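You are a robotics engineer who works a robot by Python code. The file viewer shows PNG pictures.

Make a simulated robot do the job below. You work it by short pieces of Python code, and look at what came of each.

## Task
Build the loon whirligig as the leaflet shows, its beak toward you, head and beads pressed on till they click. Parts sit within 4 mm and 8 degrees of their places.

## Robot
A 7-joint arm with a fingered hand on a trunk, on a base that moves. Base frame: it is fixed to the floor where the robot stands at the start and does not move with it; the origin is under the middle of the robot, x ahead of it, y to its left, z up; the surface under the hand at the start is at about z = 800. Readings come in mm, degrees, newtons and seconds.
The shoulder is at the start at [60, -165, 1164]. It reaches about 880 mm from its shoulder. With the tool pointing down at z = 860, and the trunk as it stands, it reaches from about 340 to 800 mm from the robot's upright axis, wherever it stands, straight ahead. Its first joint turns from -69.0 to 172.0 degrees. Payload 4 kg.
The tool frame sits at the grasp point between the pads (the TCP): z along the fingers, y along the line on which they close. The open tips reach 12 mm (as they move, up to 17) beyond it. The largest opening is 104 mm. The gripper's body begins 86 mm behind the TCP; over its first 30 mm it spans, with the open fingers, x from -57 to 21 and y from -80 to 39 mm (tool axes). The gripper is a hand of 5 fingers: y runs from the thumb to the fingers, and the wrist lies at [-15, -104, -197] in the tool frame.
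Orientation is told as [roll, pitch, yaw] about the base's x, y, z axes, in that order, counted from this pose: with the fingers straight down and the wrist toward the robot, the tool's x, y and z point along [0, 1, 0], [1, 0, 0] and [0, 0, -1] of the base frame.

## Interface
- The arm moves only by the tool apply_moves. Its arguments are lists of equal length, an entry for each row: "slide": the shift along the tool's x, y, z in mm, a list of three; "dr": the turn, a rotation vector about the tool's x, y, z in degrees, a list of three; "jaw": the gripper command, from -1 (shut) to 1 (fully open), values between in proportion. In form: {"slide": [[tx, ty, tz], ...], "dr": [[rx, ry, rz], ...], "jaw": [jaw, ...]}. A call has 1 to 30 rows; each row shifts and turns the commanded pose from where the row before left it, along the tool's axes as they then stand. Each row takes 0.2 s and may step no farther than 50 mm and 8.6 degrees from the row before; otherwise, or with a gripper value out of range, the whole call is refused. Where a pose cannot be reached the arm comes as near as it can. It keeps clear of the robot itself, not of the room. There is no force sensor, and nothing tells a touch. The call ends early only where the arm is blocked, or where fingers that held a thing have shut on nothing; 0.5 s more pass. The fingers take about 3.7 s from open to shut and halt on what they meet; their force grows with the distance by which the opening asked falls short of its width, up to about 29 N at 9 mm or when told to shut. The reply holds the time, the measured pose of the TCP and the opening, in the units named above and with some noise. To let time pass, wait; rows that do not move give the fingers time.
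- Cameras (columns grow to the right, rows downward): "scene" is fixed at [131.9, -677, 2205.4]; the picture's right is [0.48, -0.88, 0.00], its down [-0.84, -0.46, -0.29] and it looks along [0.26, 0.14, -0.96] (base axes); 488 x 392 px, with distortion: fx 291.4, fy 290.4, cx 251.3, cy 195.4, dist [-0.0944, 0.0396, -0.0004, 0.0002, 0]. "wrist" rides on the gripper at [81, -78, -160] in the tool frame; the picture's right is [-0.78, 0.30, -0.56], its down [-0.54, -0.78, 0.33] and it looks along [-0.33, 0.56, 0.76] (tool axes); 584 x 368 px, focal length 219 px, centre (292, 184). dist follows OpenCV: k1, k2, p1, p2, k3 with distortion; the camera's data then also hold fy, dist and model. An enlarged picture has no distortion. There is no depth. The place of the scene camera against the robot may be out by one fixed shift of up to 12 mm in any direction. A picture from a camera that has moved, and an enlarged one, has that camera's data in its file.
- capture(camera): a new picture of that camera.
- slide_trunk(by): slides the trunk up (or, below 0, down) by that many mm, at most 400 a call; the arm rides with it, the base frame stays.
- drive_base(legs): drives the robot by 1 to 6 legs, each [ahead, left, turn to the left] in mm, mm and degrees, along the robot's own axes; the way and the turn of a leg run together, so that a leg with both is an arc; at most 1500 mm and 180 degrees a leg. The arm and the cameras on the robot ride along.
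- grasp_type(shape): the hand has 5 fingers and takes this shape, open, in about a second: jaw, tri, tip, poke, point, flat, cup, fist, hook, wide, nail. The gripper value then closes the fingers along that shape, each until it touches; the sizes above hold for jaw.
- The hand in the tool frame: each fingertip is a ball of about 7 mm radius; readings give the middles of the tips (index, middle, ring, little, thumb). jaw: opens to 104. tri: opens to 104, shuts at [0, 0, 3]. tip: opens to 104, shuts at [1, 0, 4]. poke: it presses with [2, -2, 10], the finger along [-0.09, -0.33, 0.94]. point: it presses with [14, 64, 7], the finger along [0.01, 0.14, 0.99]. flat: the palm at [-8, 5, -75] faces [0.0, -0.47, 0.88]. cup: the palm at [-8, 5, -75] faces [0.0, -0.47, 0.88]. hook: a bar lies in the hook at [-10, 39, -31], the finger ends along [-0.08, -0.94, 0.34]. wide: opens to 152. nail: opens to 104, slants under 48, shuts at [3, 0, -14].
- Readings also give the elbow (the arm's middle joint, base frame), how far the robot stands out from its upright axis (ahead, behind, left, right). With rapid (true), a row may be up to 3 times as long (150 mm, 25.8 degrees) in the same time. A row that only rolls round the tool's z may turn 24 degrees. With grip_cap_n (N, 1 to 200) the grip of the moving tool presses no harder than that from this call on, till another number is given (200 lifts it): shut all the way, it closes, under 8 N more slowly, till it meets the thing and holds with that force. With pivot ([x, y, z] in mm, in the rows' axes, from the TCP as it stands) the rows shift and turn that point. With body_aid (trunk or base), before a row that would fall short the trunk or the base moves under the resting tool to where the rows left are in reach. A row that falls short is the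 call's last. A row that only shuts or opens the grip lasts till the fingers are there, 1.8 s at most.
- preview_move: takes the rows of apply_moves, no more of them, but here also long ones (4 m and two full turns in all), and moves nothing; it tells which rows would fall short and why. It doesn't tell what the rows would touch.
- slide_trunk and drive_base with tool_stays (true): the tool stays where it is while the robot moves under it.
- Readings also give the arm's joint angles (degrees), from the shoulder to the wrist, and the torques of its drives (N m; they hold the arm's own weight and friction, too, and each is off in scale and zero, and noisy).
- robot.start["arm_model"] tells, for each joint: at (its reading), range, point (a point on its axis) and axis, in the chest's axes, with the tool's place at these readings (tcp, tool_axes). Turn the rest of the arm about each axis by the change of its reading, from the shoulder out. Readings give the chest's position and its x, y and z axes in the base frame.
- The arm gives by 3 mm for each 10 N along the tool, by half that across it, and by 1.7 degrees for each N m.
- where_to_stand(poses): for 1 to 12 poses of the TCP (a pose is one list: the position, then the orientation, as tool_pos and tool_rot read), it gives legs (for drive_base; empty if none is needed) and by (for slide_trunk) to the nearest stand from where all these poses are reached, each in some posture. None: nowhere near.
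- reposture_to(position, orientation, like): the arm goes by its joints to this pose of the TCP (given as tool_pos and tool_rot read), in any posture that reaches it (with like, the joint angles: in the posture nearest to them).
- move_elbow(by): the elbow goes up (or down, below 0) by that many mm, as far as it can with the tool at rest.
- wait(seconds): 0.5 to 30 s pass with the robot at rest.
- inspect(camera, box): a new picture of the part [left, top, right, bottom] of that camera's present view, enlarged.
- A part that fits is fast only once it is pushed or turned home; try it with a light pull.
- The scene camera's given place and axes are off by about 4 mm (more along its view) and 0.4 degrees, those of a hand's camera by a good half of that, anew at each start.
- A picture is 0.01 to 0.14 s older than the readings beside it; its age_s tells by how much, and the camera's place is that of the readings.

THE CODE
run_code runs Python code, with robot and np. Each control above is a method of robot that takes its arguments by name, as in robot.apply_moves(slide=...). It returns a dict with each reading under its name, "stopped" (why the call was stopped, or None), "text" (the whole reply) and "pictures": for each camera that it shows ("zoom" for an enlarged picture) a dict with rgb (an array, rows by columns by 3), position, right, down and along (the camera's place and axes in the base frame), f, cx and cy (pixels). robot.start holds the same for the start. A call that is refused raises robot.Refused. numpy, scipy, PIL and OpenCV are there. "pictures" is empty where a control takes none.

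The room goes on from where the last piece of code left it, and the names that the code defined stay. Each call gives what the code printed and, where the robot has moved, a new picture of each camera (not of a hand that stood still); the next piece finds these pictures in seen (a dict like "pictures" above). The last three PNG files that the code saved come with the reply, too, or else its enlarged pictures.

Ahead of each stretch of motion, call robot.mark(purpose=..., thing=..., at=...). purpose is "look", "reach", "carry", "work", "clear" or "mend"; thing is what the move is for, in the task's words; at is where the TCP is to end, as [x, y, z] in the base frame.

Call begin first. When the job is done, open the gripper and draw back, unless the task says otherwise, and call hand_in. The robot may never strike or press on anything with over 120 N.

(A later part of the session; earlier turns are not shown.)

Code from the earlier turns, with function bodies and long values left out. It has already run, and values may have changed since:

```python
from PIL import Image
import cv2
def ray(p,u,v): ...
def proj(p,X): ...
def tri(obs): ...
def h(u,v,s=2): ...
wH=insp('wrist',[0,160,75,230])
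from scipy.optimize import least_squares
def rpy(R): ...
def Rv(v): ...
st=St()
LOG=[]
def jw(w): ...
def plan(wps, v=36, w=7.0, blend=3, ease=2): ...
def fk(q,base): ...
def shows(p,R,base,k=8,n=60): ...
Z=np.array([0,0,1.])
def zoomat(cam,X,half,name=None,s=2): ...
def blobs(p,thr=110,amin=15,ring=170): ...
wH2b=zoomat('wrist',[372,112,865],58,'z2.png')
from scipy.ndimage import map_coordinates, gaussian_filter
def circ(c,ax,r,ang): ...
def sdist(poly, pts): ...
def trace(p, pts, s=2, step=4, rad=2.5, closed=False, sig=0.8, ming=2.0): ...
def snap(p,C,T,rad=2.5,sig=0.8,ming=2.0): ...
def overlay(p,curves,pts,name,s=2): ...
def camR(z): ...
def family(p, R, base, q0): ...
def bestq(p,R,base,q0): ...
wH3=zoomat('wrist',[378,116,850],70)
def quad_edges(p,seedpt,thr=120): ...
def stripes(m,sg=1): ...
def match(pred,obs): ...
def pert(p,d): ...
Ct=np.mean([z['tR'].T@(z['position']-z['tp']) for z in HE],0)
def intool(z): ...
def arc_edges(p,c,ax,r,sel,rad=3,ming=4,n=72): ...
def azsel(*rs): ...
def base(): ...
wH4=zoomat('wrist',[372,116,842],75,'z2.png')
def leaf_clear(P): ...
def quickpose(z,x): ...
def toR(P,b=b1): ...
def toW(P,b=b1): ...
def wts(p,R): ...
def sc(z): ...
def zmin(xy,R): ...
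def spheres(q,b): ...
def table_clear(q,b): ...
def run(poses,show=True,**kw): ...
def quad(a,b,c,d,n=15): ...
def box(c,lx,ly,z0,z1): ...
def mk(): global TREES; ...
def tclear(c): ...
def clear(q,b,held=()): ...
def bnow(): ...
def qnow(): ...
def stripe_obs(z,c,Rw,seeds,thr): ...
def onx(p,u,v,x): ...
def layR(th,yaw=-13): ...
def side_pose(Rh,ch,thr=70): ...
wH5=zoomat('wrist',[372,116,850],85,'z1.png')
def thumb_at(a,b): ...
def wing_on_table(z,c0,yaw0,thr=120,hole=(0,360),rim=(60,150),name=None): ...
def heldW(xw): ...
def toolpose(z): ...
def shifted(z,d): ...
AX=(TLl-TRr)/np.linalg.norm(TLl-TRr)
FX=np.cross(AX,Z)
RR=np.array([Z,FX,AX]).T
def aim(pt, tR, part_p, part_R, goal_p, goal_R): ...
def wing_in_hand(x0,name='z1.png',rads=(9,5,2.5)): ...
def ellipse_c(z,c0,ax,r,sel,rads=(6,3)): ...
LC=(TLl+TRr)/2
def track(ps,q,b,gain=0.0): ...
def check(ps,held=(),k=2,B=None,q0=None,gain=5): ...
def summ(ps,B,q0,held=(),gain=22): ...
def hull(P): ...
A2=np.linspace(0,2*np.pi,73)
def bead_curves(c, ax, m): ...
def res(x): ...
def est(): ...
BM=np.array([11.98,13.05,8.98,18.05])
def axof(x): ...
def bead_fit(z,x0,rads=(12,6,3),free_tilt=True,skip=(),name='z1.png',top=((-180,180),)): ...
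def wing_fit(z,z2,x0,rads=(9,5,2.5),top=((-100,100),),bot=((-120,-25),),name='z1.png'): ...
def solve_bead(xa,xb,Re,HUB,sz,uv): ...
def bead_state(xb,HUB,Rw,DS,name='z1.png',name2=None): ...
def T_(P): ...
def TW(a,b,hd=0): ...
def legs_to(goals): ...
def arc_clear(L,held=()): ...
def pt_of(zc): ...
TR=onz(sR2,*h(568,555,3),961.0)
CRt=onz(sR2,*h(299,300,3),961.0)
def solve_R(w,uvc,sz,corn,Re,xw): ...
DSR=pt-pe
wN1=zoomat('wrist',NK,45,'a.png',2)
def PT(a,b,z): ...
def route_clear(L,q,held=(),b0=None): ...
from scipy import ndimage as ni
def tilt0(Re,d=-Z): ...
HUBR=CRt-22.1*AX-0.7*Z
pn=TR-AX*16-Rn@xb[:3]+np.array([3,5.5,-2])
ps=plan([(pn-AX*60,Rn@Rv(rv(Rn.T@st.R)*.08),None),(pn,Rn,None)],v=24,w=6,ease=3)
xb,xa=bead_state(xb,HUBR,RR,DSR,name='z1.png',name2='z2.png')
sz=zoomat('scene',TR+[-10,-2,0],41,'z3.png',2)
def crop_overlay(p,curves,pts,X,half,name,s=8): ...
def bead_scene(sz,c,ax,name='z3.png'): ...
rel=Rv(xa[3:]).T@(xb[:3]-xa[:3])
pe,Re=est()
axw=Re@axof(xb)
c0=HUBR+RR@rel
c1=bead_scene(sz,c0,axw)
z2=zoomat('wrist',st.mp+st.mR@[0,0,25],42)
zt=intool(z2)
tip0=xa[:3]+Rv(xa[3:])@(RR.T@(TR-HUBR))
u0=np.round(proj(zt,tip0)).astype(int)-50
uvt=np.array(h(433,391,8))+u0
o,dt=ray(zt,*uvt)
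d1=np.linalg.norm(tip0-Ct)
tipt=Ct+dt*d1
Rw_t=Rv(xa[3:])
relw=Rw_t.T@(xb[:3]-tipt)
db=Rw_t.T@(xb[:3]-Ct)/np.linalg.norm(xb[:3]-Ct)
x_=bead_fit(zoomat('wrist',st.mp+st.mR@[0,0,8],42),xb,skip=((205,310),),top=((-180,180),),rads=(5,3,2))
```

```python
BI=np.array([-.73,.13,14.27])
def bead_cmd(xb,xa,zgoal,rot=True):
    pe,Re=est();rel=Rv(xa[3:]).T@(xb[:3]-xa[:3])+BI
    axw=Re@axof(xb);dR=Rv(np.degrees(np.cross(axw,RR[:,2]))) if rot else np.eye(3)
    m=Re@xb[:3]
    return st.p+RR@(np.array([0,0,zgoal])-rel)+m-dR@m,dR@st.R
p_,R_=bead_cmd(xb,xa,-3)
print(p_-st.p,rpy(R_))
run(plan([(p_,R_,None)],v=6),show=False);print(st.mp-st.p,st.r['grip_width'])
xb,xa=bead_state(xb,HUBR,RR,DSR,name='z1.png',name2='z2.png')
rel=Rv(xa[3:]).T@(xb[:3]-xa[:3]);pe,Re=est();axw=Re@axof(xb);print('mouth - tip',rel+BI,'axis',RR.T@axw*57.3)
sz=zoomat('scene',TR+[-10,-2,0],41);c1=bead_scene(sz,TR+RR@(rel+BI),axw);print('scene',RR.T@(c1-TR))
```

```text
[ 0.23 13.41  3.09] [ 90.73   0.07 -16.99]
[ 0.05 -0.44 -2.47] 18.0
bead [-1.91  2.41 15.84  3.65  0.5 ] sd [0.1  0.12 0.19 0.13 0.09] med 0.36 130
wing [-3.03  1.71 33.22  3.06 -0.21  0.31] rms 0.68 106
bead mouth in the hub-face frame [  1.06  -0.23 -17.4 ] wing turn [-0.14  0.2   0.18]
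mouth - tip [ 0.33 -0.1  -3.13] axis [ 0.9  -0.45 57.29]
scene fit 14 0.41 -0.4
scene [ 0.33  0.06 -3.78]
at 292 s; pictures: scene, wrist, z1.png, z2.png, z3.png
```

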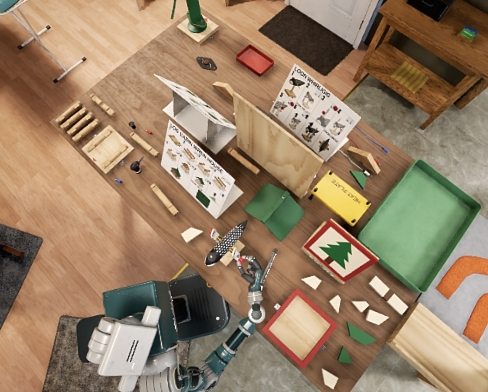

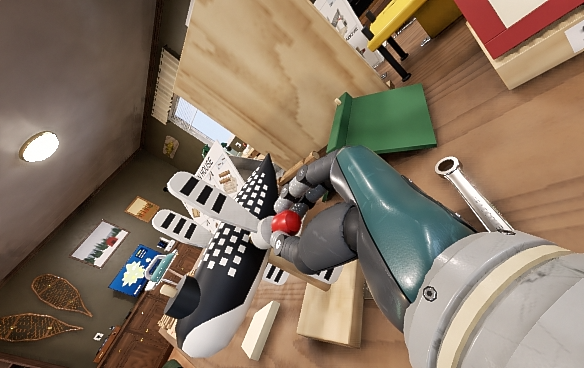

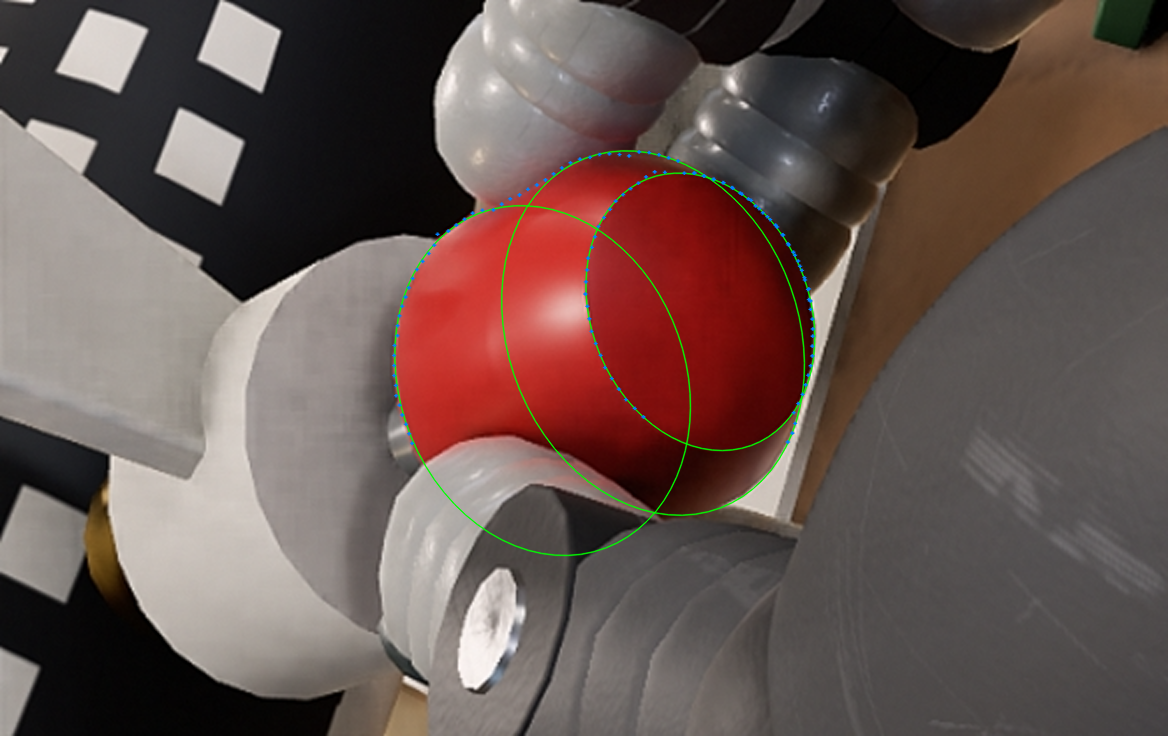

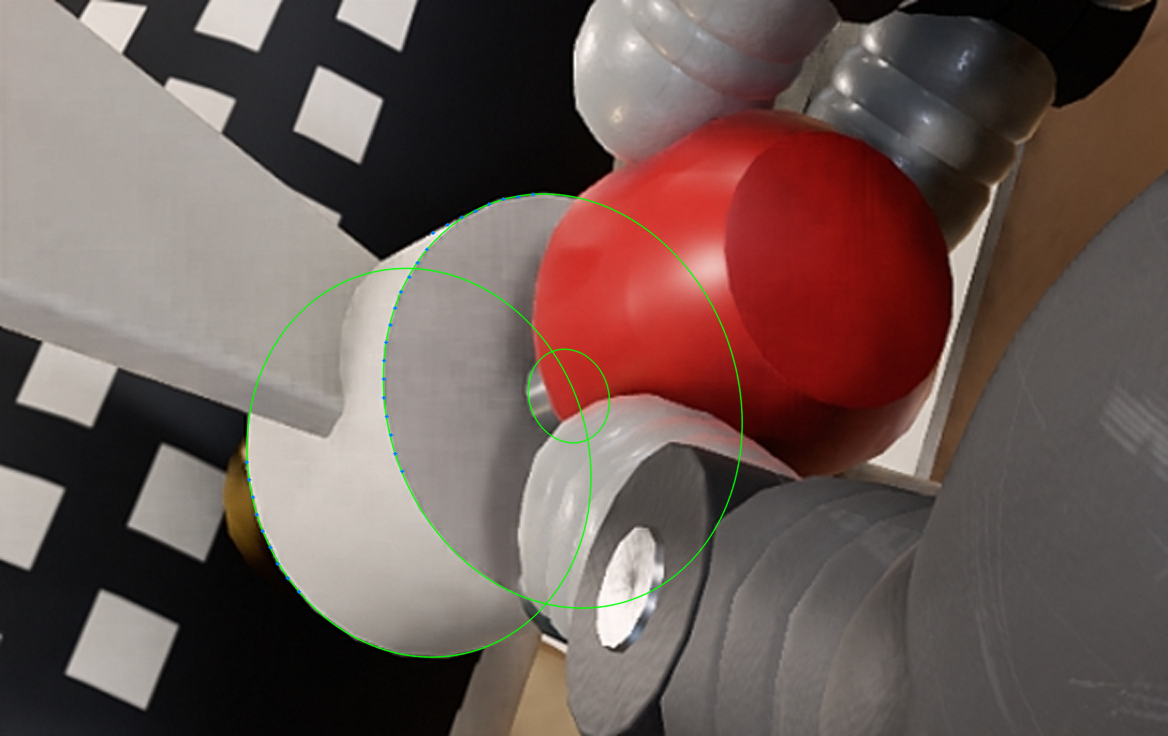

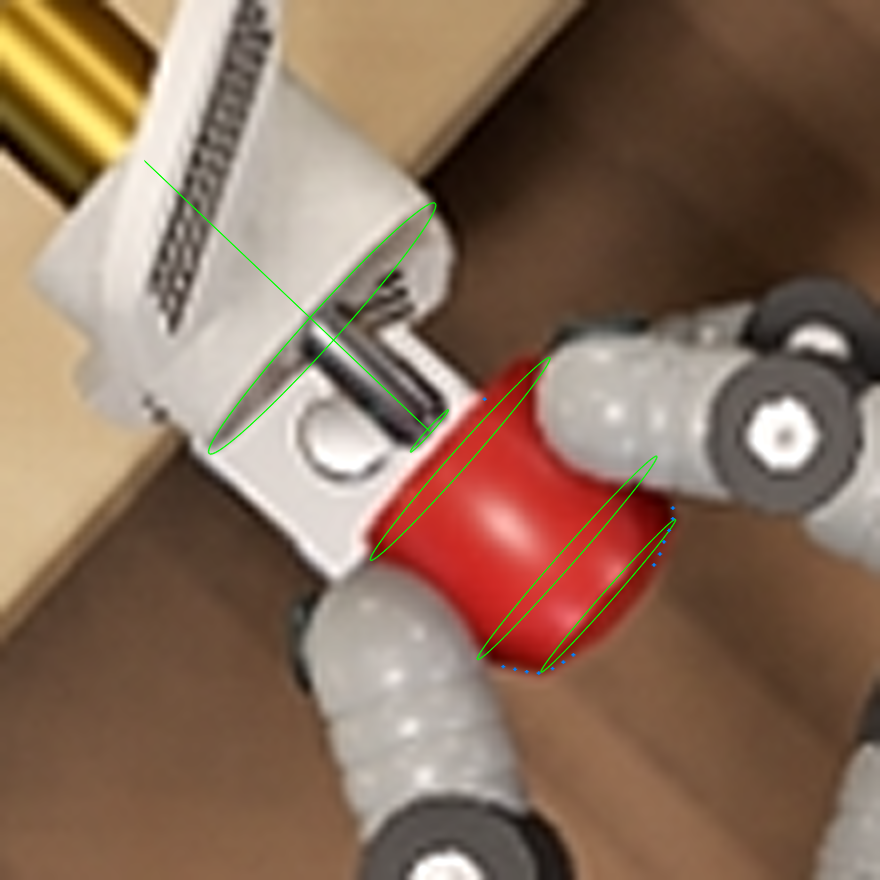

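```python
tg=st.p+RR@np.array([-.2,0,15.3])
robot.mark(purpose='work',thing='right bead',at=[float(v) for v in tg])
p0=st.p.copy()
ps=[(p0+RR@np.array([-.2,0,d]),st.R,st.j) for d in (2,4.5,7.5,10.5,13.3,15.3)]
run(ps,show=False);print(RR.T@(st.mp-st.p),st.r['grip_width'],st.r['joint torques'],LOG[-2]['joint torques'])
xb,xa=bead_state(xb,HUBR,RR,DSR,name='z1.png',name2='z2.png')
sz=zoomat('scene',TR+[-10,-2,0],41)
crop_overlay(sc(sz),[],[],LC,140,'z3.png',3)
```

```text
[-2.57  0.08 -2.67] 18.0 [6.04, -2.0, -0.05, 7.81, 0.88, -0.42, -0.18] [7.12, -0.93, 2.32, 6.82, 0.98, 0.11, -0.11]
bead [-2.22  2.81 15.74  3.97 -0.48] sd [0.09 0.12 0.18 0.13 0.08] med 0.34 125
wing [-2.89  2.42 19.37  3.68 -0.64 -0.14] rms 0.82 105
bead mouth in the hub-face frame [ 0.62  0.17 -3.66] wing turn [-0.05  0.16  0.17]
Traceback (most recent call last):
  File "code120", line 8, in <module>
    crop_overlay(sc(sz),[],[],LC,140,'z3.png',3)
    ~~~~~~~~~~~~^^^^^^^^^^^^^^^^^^^^^^^^^^^^^^^^
  File "code117", line 3, in crop_overlay
    overlay(q,curves,[np.array(e)-[u-half,v-half] for e in pts],name,s)
    ~~~~~~~^^^^^^^^^^^^^^^^^^^^^^^^^^^^^^^^^^^^^^^^^^^^^^^^^^^^^^^^^^^^
  File "code18", line 34, in overlay
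    im=cv2.resize(p['rgb'],None,fx=s,fy=s,interpolation=cv2.INTER_CUBIC)
cv2.error: OpenCV(4.12.0) /io/opencv/modules/imgproc/src/resize.cpp:4208: error: (-215:Assertion failed) !ssize.empty() in function 'resize'
at 293 s; pictures: scene, wrist, z1.png, z2.png
```

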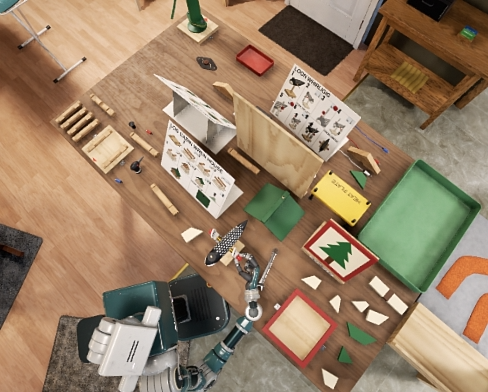

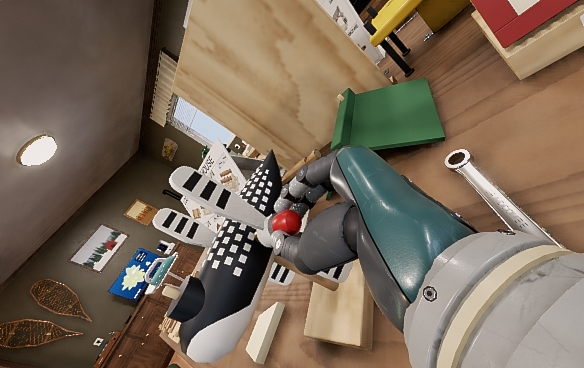

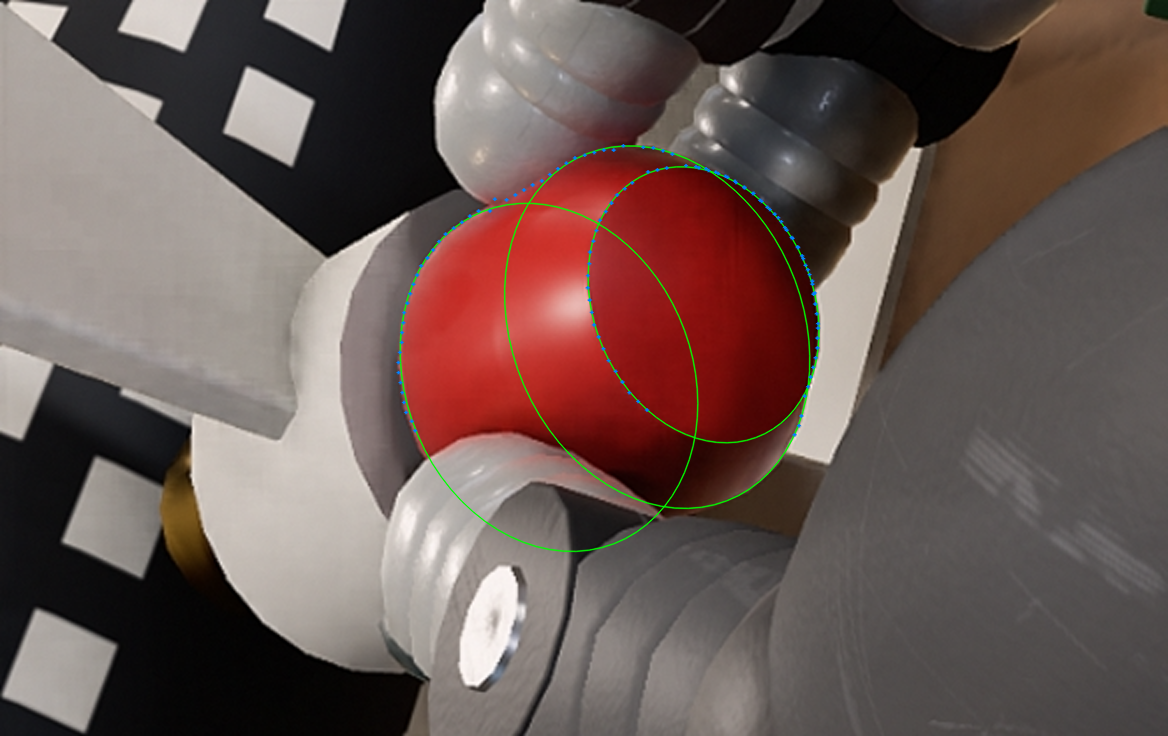

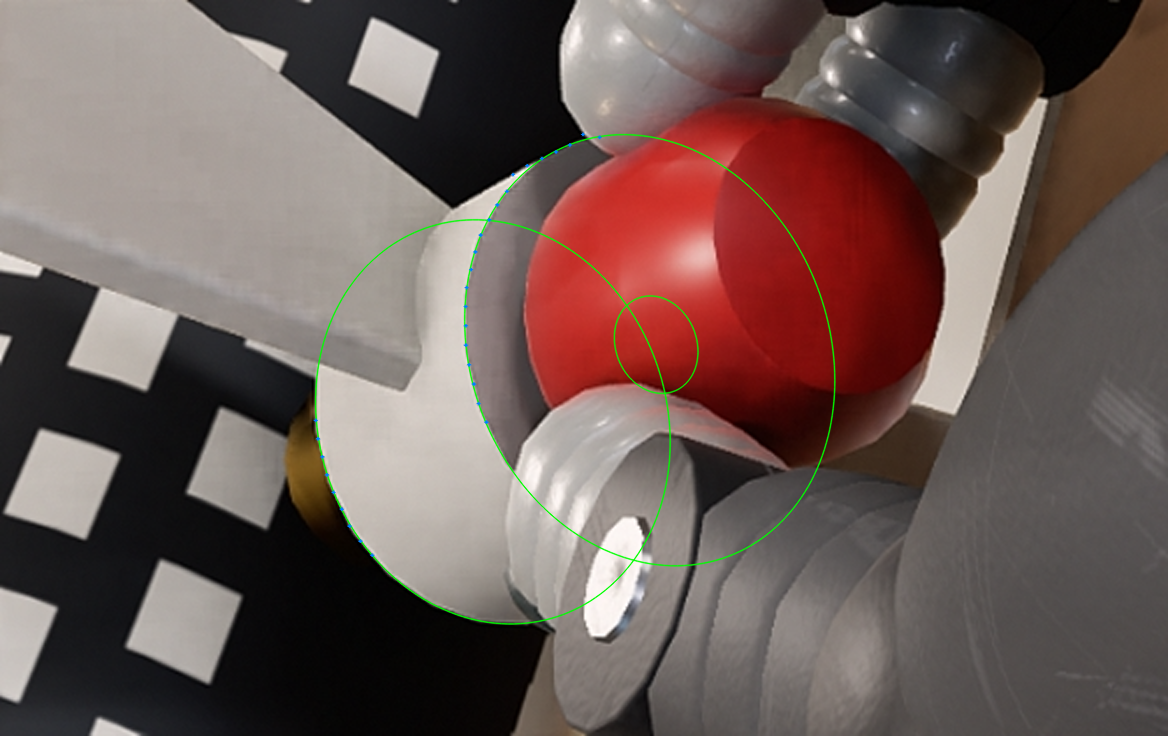

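```python
p0=st.p.copy();T0=np.array(LOG[-2]['joint torques']);m0=est()[0]
ps=[(p0,st.R,jw(10))]+[(p0+AX*d,st.R,jw(10)) for d in (1.5,3,4.2)]
run(ps,show=False,grip_cap_n=24)
def force(T0):
    t,Q,pts,axs=fk(qnow(),bnow());J=np.cross(axs,t-pts)/1000
    return np.linalg.lstsq(J,np.array(st.r['joint torques'])-T0,rcond=None)[0]
print(RR.T@(st.mp-st.p),RR.T@(est()[0]-m0),st.r['grip_width'],'force',RR.T@force(T0))
xb,xa=bead_state(xb,HUBR,RR,DSR,name='z1.png')
def loon_top(name='z3.png',curves=()):
    sz=zoomat('scene',LC+[-10,-2,0],41);crop_overlay(sc(sz),list(curves),[],LC,150,name,3);return sz
sz=loon_top()
```

```text
[-1.77 -0.59 -4.97] [ 0.12 -0.48  1.2 ] 15.9 force [ 1.42 -3.1   7.34]
bead [-2.47  2.89 14.99  4.13 -0.57] sd [0.07 0.09 0.15 0.13 0.08] med 0.29 126
wing [-2.96  2.58 18.49  3.82 -0.48 -0.19] rms 0.79 104
bead mouth in the hub-face frame [ 0.46  0.08 -3.52] wing turn [-0.09  0.27  0.12]
at 294 s; pictures: scene, wrist, z1.png, z3.png
```

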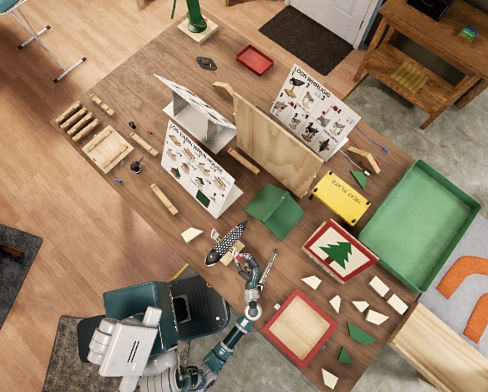

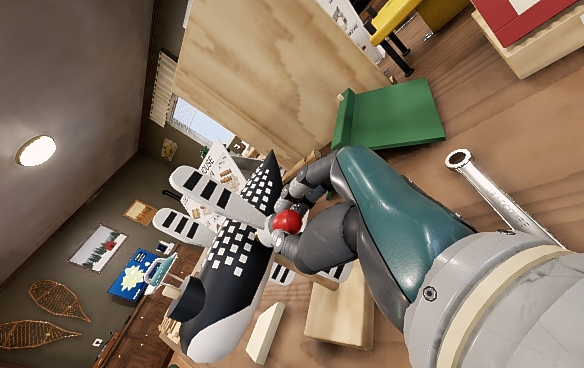

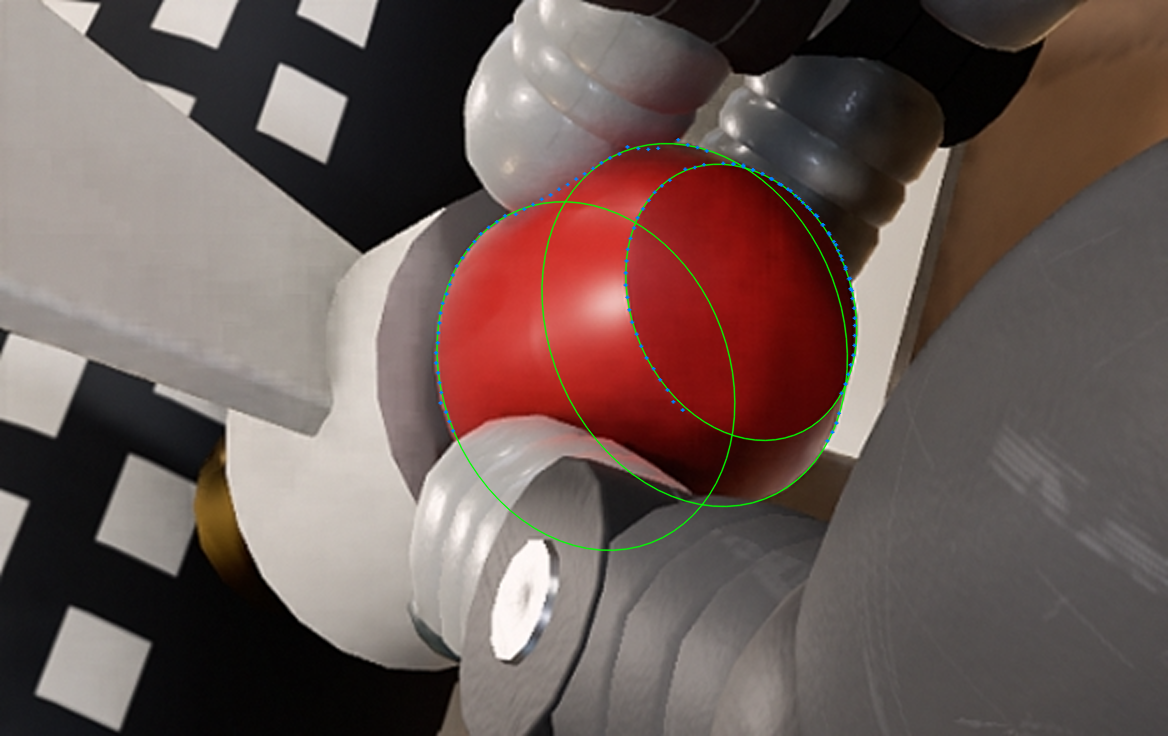

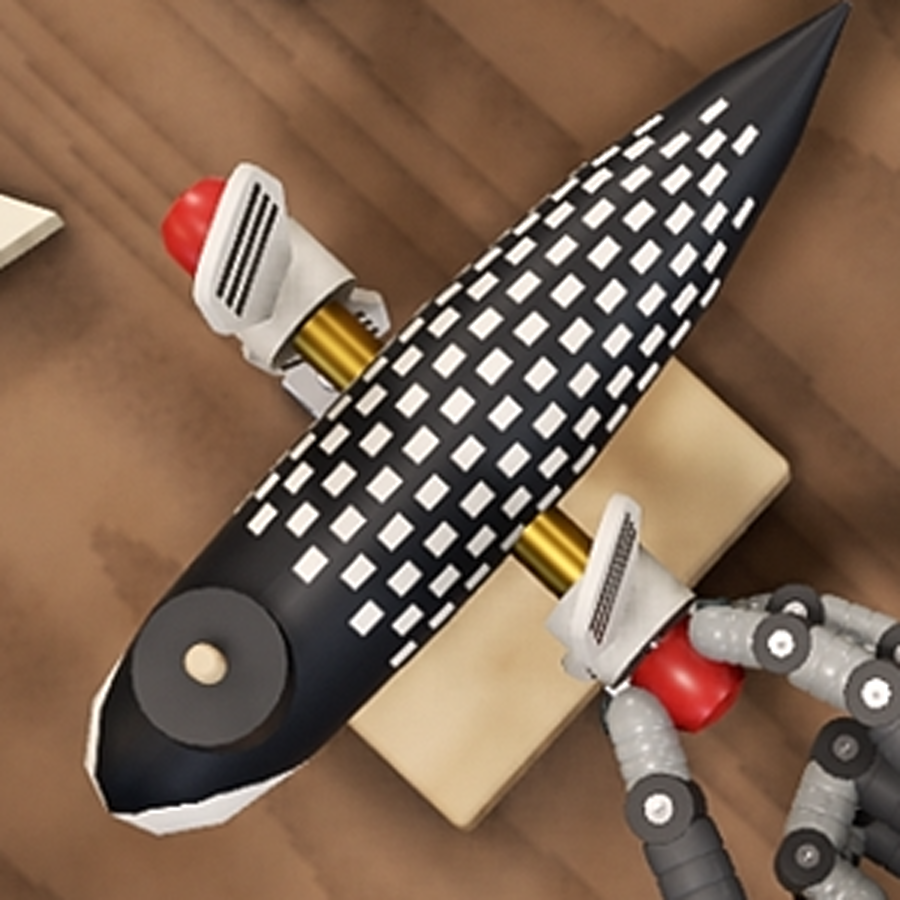

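```python
p0=st.p.copy();T0=np.array(LOG[-3]['joint torques']);m0=est()[0]
run([(p0-AX*d,st.R,jw(10)) for d in (3.5,6.5,9)],show=False)
print(RR.T@(st.mp-st.p),RR.T@(est()[0]-m0),st.r['grip_width'],'force',RR.T@force(T0))
xb,xa=bead_state(xb,HUBR,RR,DSR,name='z1.png')
```

```text
[-1.47 -0.49  4.05] [ 0.76  0.94 -0.17] 16.2 force [ 2.   -3.53 -4.22]
bead [-2.67  2.96 15.74  3.97 -0.56] sd [0.08 0.11 0.17 0.13 0.08] med 0.32 123
wing [-3.18  2.71 19.3   3.46 -0.56 -0.15] rms 0.7 103
bead mouth in the hub-face frame [ 0.47  0.04 -3.58] wing turn [-0.15  0.13  0.18]
at 295 s; pictures: scene, wrist, z1.png
```

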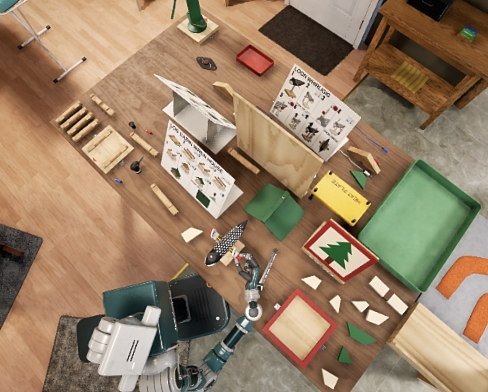

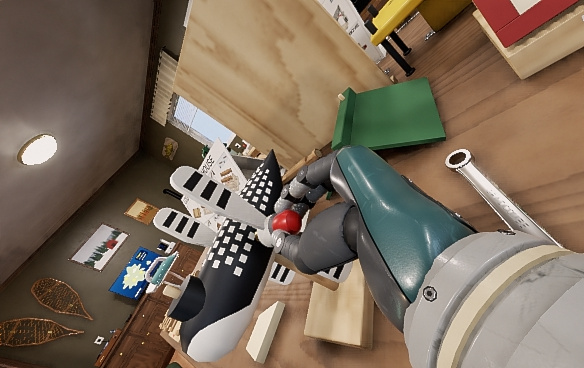

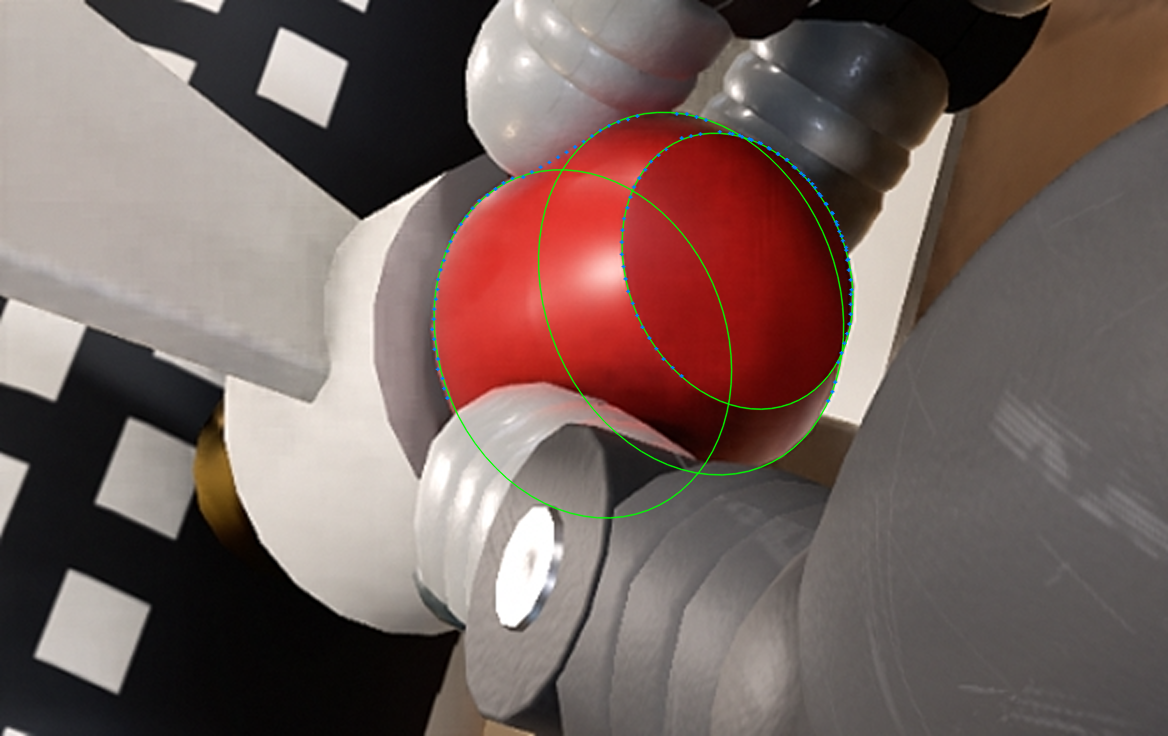

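```python
HP=np.array([354,121,840.])
names=['wH','wH2','wH2b','wH3','wH4','wH5','sH']
for n in names:
    v=globals()[n];d=HP-np.array(v['position']);print(n,np.round(v['position']),round(np.linalg.norm(d)),round(v['f']),v['rgb'].shape,np.round(proj(v,HP)))
Image.fromarray(np.vstack([np.hstack([globals()[n]['rgb'] for n in names[i:i+2]]) for i in (0,2,4)])).save('a.png')
sH2=zoomat('scene',HP+[0,-2,10],20,'b.png',2)
```

```text
wH [ 310. -112. 1419.] 625 1152 (368, 584, 3) [ 81. 229.]
wH2 [ 451.  223. 1320.] 501 1163 (368, 584, 3) [240. 357.]
wH2b [ 451.  223. 1320.] 501 1103 (368, 584, 3) [237. 243.]
wH3 [ 350.  198. 1171.] 340 906 (368, 584, 3) [238. 260.]
wH4 [ 182.  -21. 1170.] 399 858 (368, 584, 3) [152. 226.]
wH5 [ 338.  161. 1008.] 173 753 (368, 584, 3) [205. 196.]
sH [ 132. -677. 2205.] 1597 3391 (392, 488, 3) [232. 218.]
at 295 s; pictures: a.png, b.png
```

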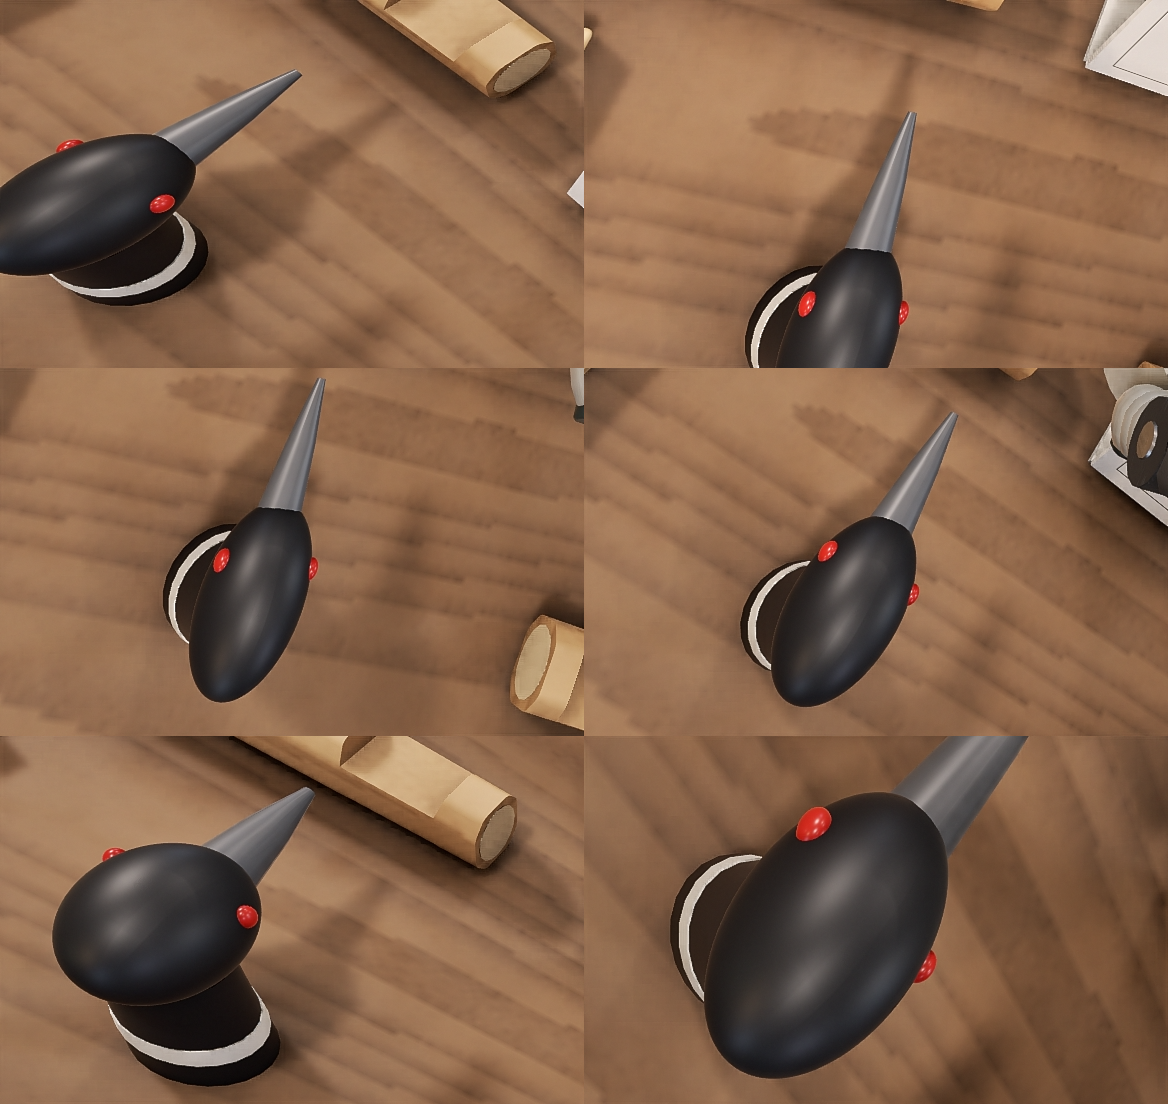

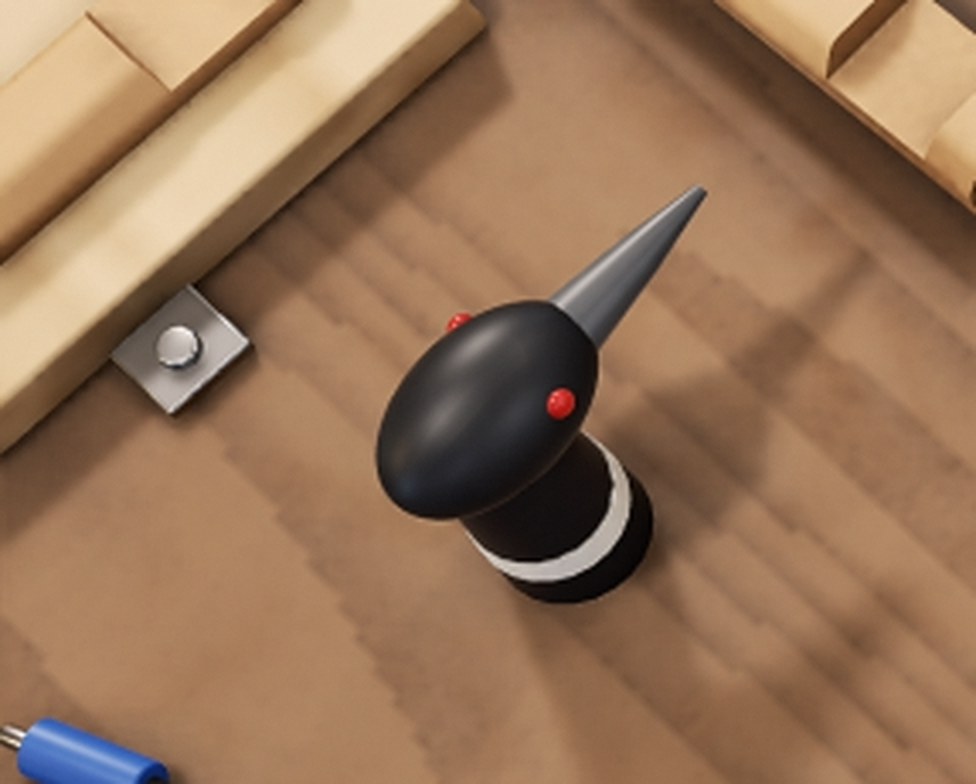

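```python
def red_blobs(p,near,rad=22):
    rgb=p['rgb'].astype(float);m=(rgb[...,0]>70)&(rgb[...,0]>2.2*rgb[...,1])
    m=ni.binary_fill_holes(m);lab,n=ni.label(m);out=[]
    for q in near:
        best=None
        for k in range(1,n+1):
            vv,uu=np.nonzero(lab==k)
            if len(uu)>15 and np.hypot(uu.mean()-q[0],vv.mean()-q[1])<rad and (best is None or len(uu)>best[2]): best=(uu.mean(),vv.mean(),len(uu))
        out.append(best)
    return out
V=[wH,wH2b,wH3,wH4,wH5,sc(sH2)]
PTS=[{'R':(162,204),'tip':(299,72)},{'L':(221,192),'tip':(321.5,10.5)},{'L':(243,182),'tip':(370,45)},{'R':(247,180),'tip':(309,54)},{'L':(229,87)},{'R':h(560,403),'tip':h(702,188)}]
for p,d in zip(V,PTS):
    for k in 'LR':
        if k in d: d[k]=red_blobs(p,[d[k]])[0][:2]
def ell_contour(cam,c,Rh,abc,n=90):
    o=Rh.T@(np.array(cam['position'])-c)/abc;d=np.linalg.norm(o)
    P=circ(o/d**2,o,np.sqrt(1-1/d**2),np.linspace(0,2*np.pi,n+1))
    return c+(P*abc)@Rh.T
# model: eu,ew,a,b,c, eye u,v,w, tip u,w, r0, r1,h1, r2,h2
def head_geom(cam,o,Rh,m):
    w=Rh[:,2]
    return dict(ell=ell_contour(cam,o+Rh@[m[0],0,m[1]],Rh,np.array(m[2:5])),b=circ(o,w,m[10],A2),r1=circ(o+w*m[12],w,m[11],A2),r2=circ(o+w*m[14],w,m[13],A2),
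      L=o+Rh@[m[5],m[6],m[7]],R=o+Rh@[m[5],-m[6],m[7]],tip=o+Rh@[m[8],0,m[9]])
def head_edges(cam,o,Rh,m,rad,mask=None):
    g=head_geom(cam,o,Rh,m);E={};U=proj(cam,g['ell']);H,W=cam['rgb'].shape[:2]
    poly=U.astype(np.float32)
    def ok(C): 
        k=(C[:,0]>6)&(C[:,0]<W-6)&(C[:,1]>6)&(C[:,1]<H-6)
        if mask is not None: k&=mask(C)
        return k
    loc=(g['ell']-o)@Rh;k=ok(U[:-1])&(loc[:-1,0]<m[0]+m[2]*.86)
    for e in 'LR': k&=np.linalg.norm(U[:-1]-proj(cam,g[e]),axis=1)>5.5*cam['f']/np.linalg.norm(o-cam['position'])*1.5
    E['ell']=snap(cam,U[:-1][k],(np.roll(U[:-1],-1,0)-np.roll(U[:-1],1,0))[k],rad,.7,6)
    tocam=np.array(cam['position'])-o;tocam-=Rh[:,2]*(tocam@Rh[:,2]);tocam/=np.linalg.norm(tocam)
    for nm in ('b','r1','r2'):
        P=g[nm][:-1];C=proj(cam,P);T=np.roll(C,-1,0)-np.roll(C,1,0)
        k=ok(C)&(((P-P.mean(0))@tocam)>5)&np.array([cv2.pointPolygonTest(poly,(float(c[0]),float(c[1])),True)<-6 for c in C])
        rr=rad if nm=='b' else min(rad,.45*np.linalg.norm(proj(cam,g['r1'].mean(0))-proj(cam,g['r2'].mean(0))))
        E[nm]=snap(cam,C[k],T[k],rr,.7,5) if k.any() else []
    return E
def shifted(p,d): q=dict(p);q['position']=np.array(p['position'])+d;return q
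# first rough points by eye
RP=[dict(ell=[(100,136),(20,171),(60,272),(140,244),(192,190)],b=[(125,304),(180,291),(207,255),(70,292)],r1=[(110,296),(170,280),(196,245)],r2=[(110,287),(160,272),(184,240)]),
 dict(ell=[(189,288),(221,334),(280,297),(305,236),(200,232),(240,155)],b=[(163,230),(185,178),(220,157)],r1=[(169,232),(190,187)],r2=[(176,232),(196,191)]),
 dict(ell=[(187,298),(221,338),(285,302),(330,210),(210,228),(275,153)],b=[(157,258),(180,210),(170,293)],r1=[(164,258),(186,213)],r2=[(171,258),(192,218)]),
 dict(ell=[(53,200),(90,256),(150,268),(220,244),(170,107),(85,138)],b=[(200,349),(255,338),(279,308),(150,337)],r1=[(200,329),(255,314),(140,314)],r2=[(195,314),(245,300),(140,299)]),
 dict(ell=[(121,252),(150,331),(200,341),(290,288),(362,150),(160,150),(285,57)],b=[(86,195),(108,137),(100,243)],r1=[(95,197),(115,142)],r2=[(105,197),(124,146)]),
 {k:[h(*q) for q in v] for k,v in dict(ell=[(377,455),(440,519),(520,490),(598,365),(520,301),(410,370)],b=[(565,603),(635,570),(653,520)],r1=[(545,581),(610,550),(631,495)],r2=[(535,562),(595,535),(613,485)]).items()}]
m0_=np.array([3,58,30,18,19,16,15,64,73,57,19,18.5,10,18,17.])
def fit_head(E,y0):
    def res(y):
        o=np.r_[y[:2],795.5];Rh=Rv([0,0,y[2]]);m=y[3:18];out=[]
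        for i,p in enumerate(V):
            d=y[18+3*i:21+3*i];cam=shifted(p,d);g=head_geom(cam,o,Rh,m)
            out.append(d/(.8+np.linalg.norm(o-p['position'])/300))
            for k,uv in PTS[i].items(): out.append((proj(cam,g[k])-uv)*(1 if k!='tip' else .7))
            for k,e in E[i].items():
                if len(e): out.append(sdist(proj(cam,g[k]),np.array(e,float)))
        return np.concatenate(out)
    s=least_squares(res,y0,loss='soft_l1',f_scale=.7);print(np.round(s.x,2),np.median(np.abs(s.fun)));return s.x
y=fit_head(RP,np.r_[354,121,-8.7,m0_,np.zeros(18)])
for rad in (3,2):
    E=[head_edges(shifted(p,y[18+3*i:21+3*i]),np.r_[y[:2],795.5],Rv([0,0,y[2]]),y[3:18],rad) for i,p in enumerate(V)]
    y=fit_head(E,y)
HM=y[3:18].copy();HO=np.r_[y[:2],795.5];HYAW=y[2]
ims=[]
for i in (0,2,3,4):
    cam=shifted(V[i],y[18+3*i:21+3*i]);g=head_geom(cam,HO,Rv([0,0,HYAW]),HM)
    overlay(cam,[g[k] for k in ('ell','b','r1','r2')],list(E[i].values())+[proj(cam,np.array([g['L'],g['R'],g['tip']]))],'a.png',1);ims.append(np.array(Image.open('a.png')))
Image.fromarray(np.vstack([np.hstack(ims[:2]),np.hstack(ims[2:])])).save('a.png')
```

```text
[355.16 119.51  -8.53   4.99  57.31  27.78  16.75  18.02  15.21  15.12
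  63.55  71.14  56.28  18.05  17.66  12.47  16.68  20.7   -0.41  -0.47
  -3.08  -0.02  -0.98  -0.37  -0.98  -0.48   0.64  -1.6   -0.28   1.97
   4.9    1.24   0.34   0.28  -0.48  -2.69] 0.40492290472471637
[355.06 119.71  -8.69   5.04  57.84  27.76  16.81  18.34  15.24  15.
  64.09  71.11  57.18  17.89  17.59  12.9   16.45  20.92  -0.57  -1.04
  -0.5   -0.26  -1.18   0.14  -1.06  -0.79   0.11  -0.98   0.37   1.61
   4.96   1.13  -0.05   0.44   0.05  -2.84] 0.13649929960539603
[355.06 119.72  -8.69   5.03  57.78  27.75  16.82  18.33  15.23  15.
  64.04  71.11  57.13  17.91  17.58  12.84  16.45  20.85  -0.57  -1.06
  -0.49  -0.24  -1.14   0.19  -1.07  -0.79   0.    -1.     0.36   1.59
   4.96   1.14  -0.07   0.42  -0.04  -2.71] 0.14151644595019933
at 295 s; pictures: a.png
```

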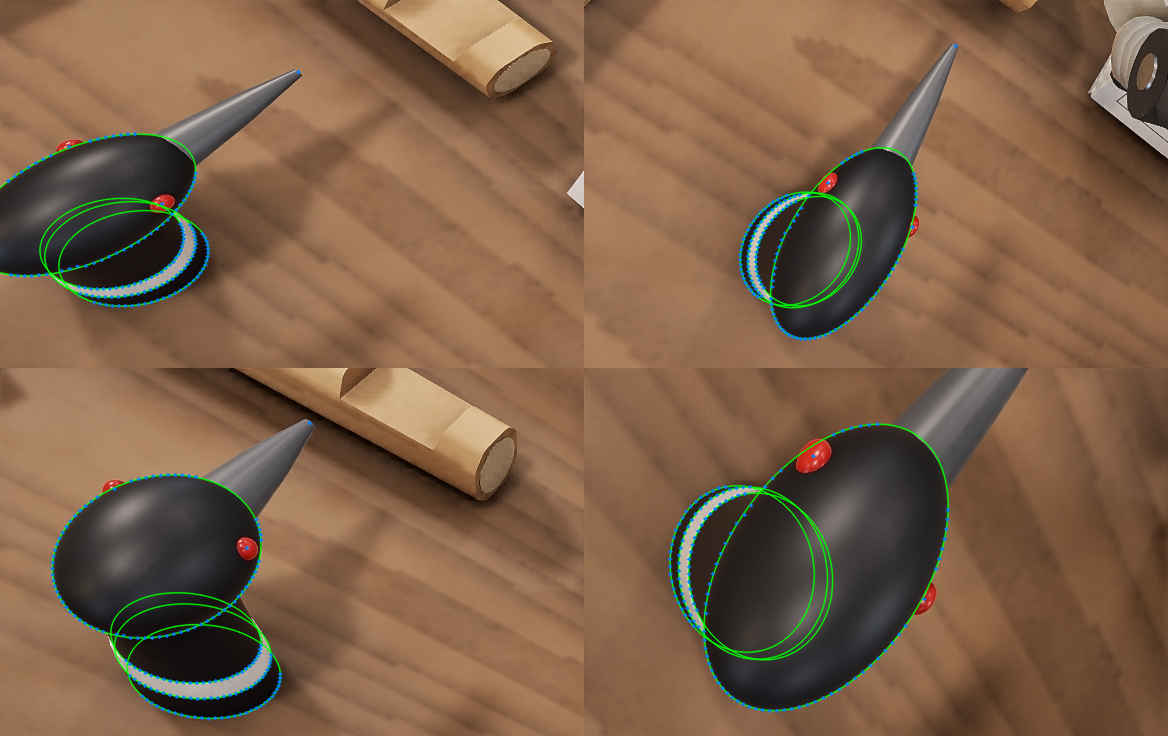

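```python
zs=sc(sz)
NK0=np.array([157.5,-483,1002.])
def disc_scene(z,c,r):
    c=np.array(c,float)
    for rad in (5,2.5,1.5):
        e=arc_edges(z,c,Z,r,lambda d:np.ones(len(d),bool),rad,3)
        s=least_squares(lambda y:sdist(proj(z,circ([y[0],y[1],c[2]],Z,y[2],A2)),e),[c[0],c[1],r],loss='cauchy',f_scale=.3);c[:2]=s.x[:2];r=s.x[2]
    return c,r,e
cN,rN,eN=disc_scene(zs,NK0,19);print(cN,rN)
w=shifted(wN1,DSR+wN1['est'][0]-toolpose(wN1)[0])
e1=trace(w,[(762,188),(735,215),(690,268),(645,325)],rad=3);e2=trace(w,[(555,462),(515,535),(485,597),(474,632)],rad=3);e3=trace(w,[(490,632),(540,575),(610,480),(680,368),(735,272),(764,205)],rad=3)
ee=np.vstack([e1,e2,e3])
def res(y): return np.r_[sdist(proj(shifted(w,y[4:7]),circ(y[:3],Z,y[3],A2)),ee),sdist(proj(zs,circ(y[:3],Z,y[3],A2)),eN)*2,y[4:7]/.5]
s=least_squares(res,np.r_[tri([(w,*h(620,405)),(zs,*proj(zs,cN))])[0],19,0,0,0],loss='soft_l1',f_scale=.5);print(s.x,np.median(abs(s.fun)))
NK=s.x[:3].copy();rN=s.x[3];w2=shifted(w,s.x[4:7]);print((NK-LC)@FX,(NK-LC)@AX)
overlay(w2,[circ(NK,Z,rN,A2),circ(NK,Z,4.5,A2),circ(NK+Z*13,Z,4.5,A2),circ(NK+Z*14,Z,3.5,A2)],[ee],'a.png')
crop_overlay(zs,[circ(NK,Z,rN,A2),circ(NK+Z*13,Z,4.5,A2)],[eN],NK,40,'b.png')
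```

```text
[ 157.08 -481.93 1002.  ] 17.95924435527406
[ 157.03 -482.51 1005.79   17.95    0.89    0.38   -0.03] 0.18438262165060285
-75.17530874915268 0.39775841874179957
at 295 s; pictures: a.png, b.png
```

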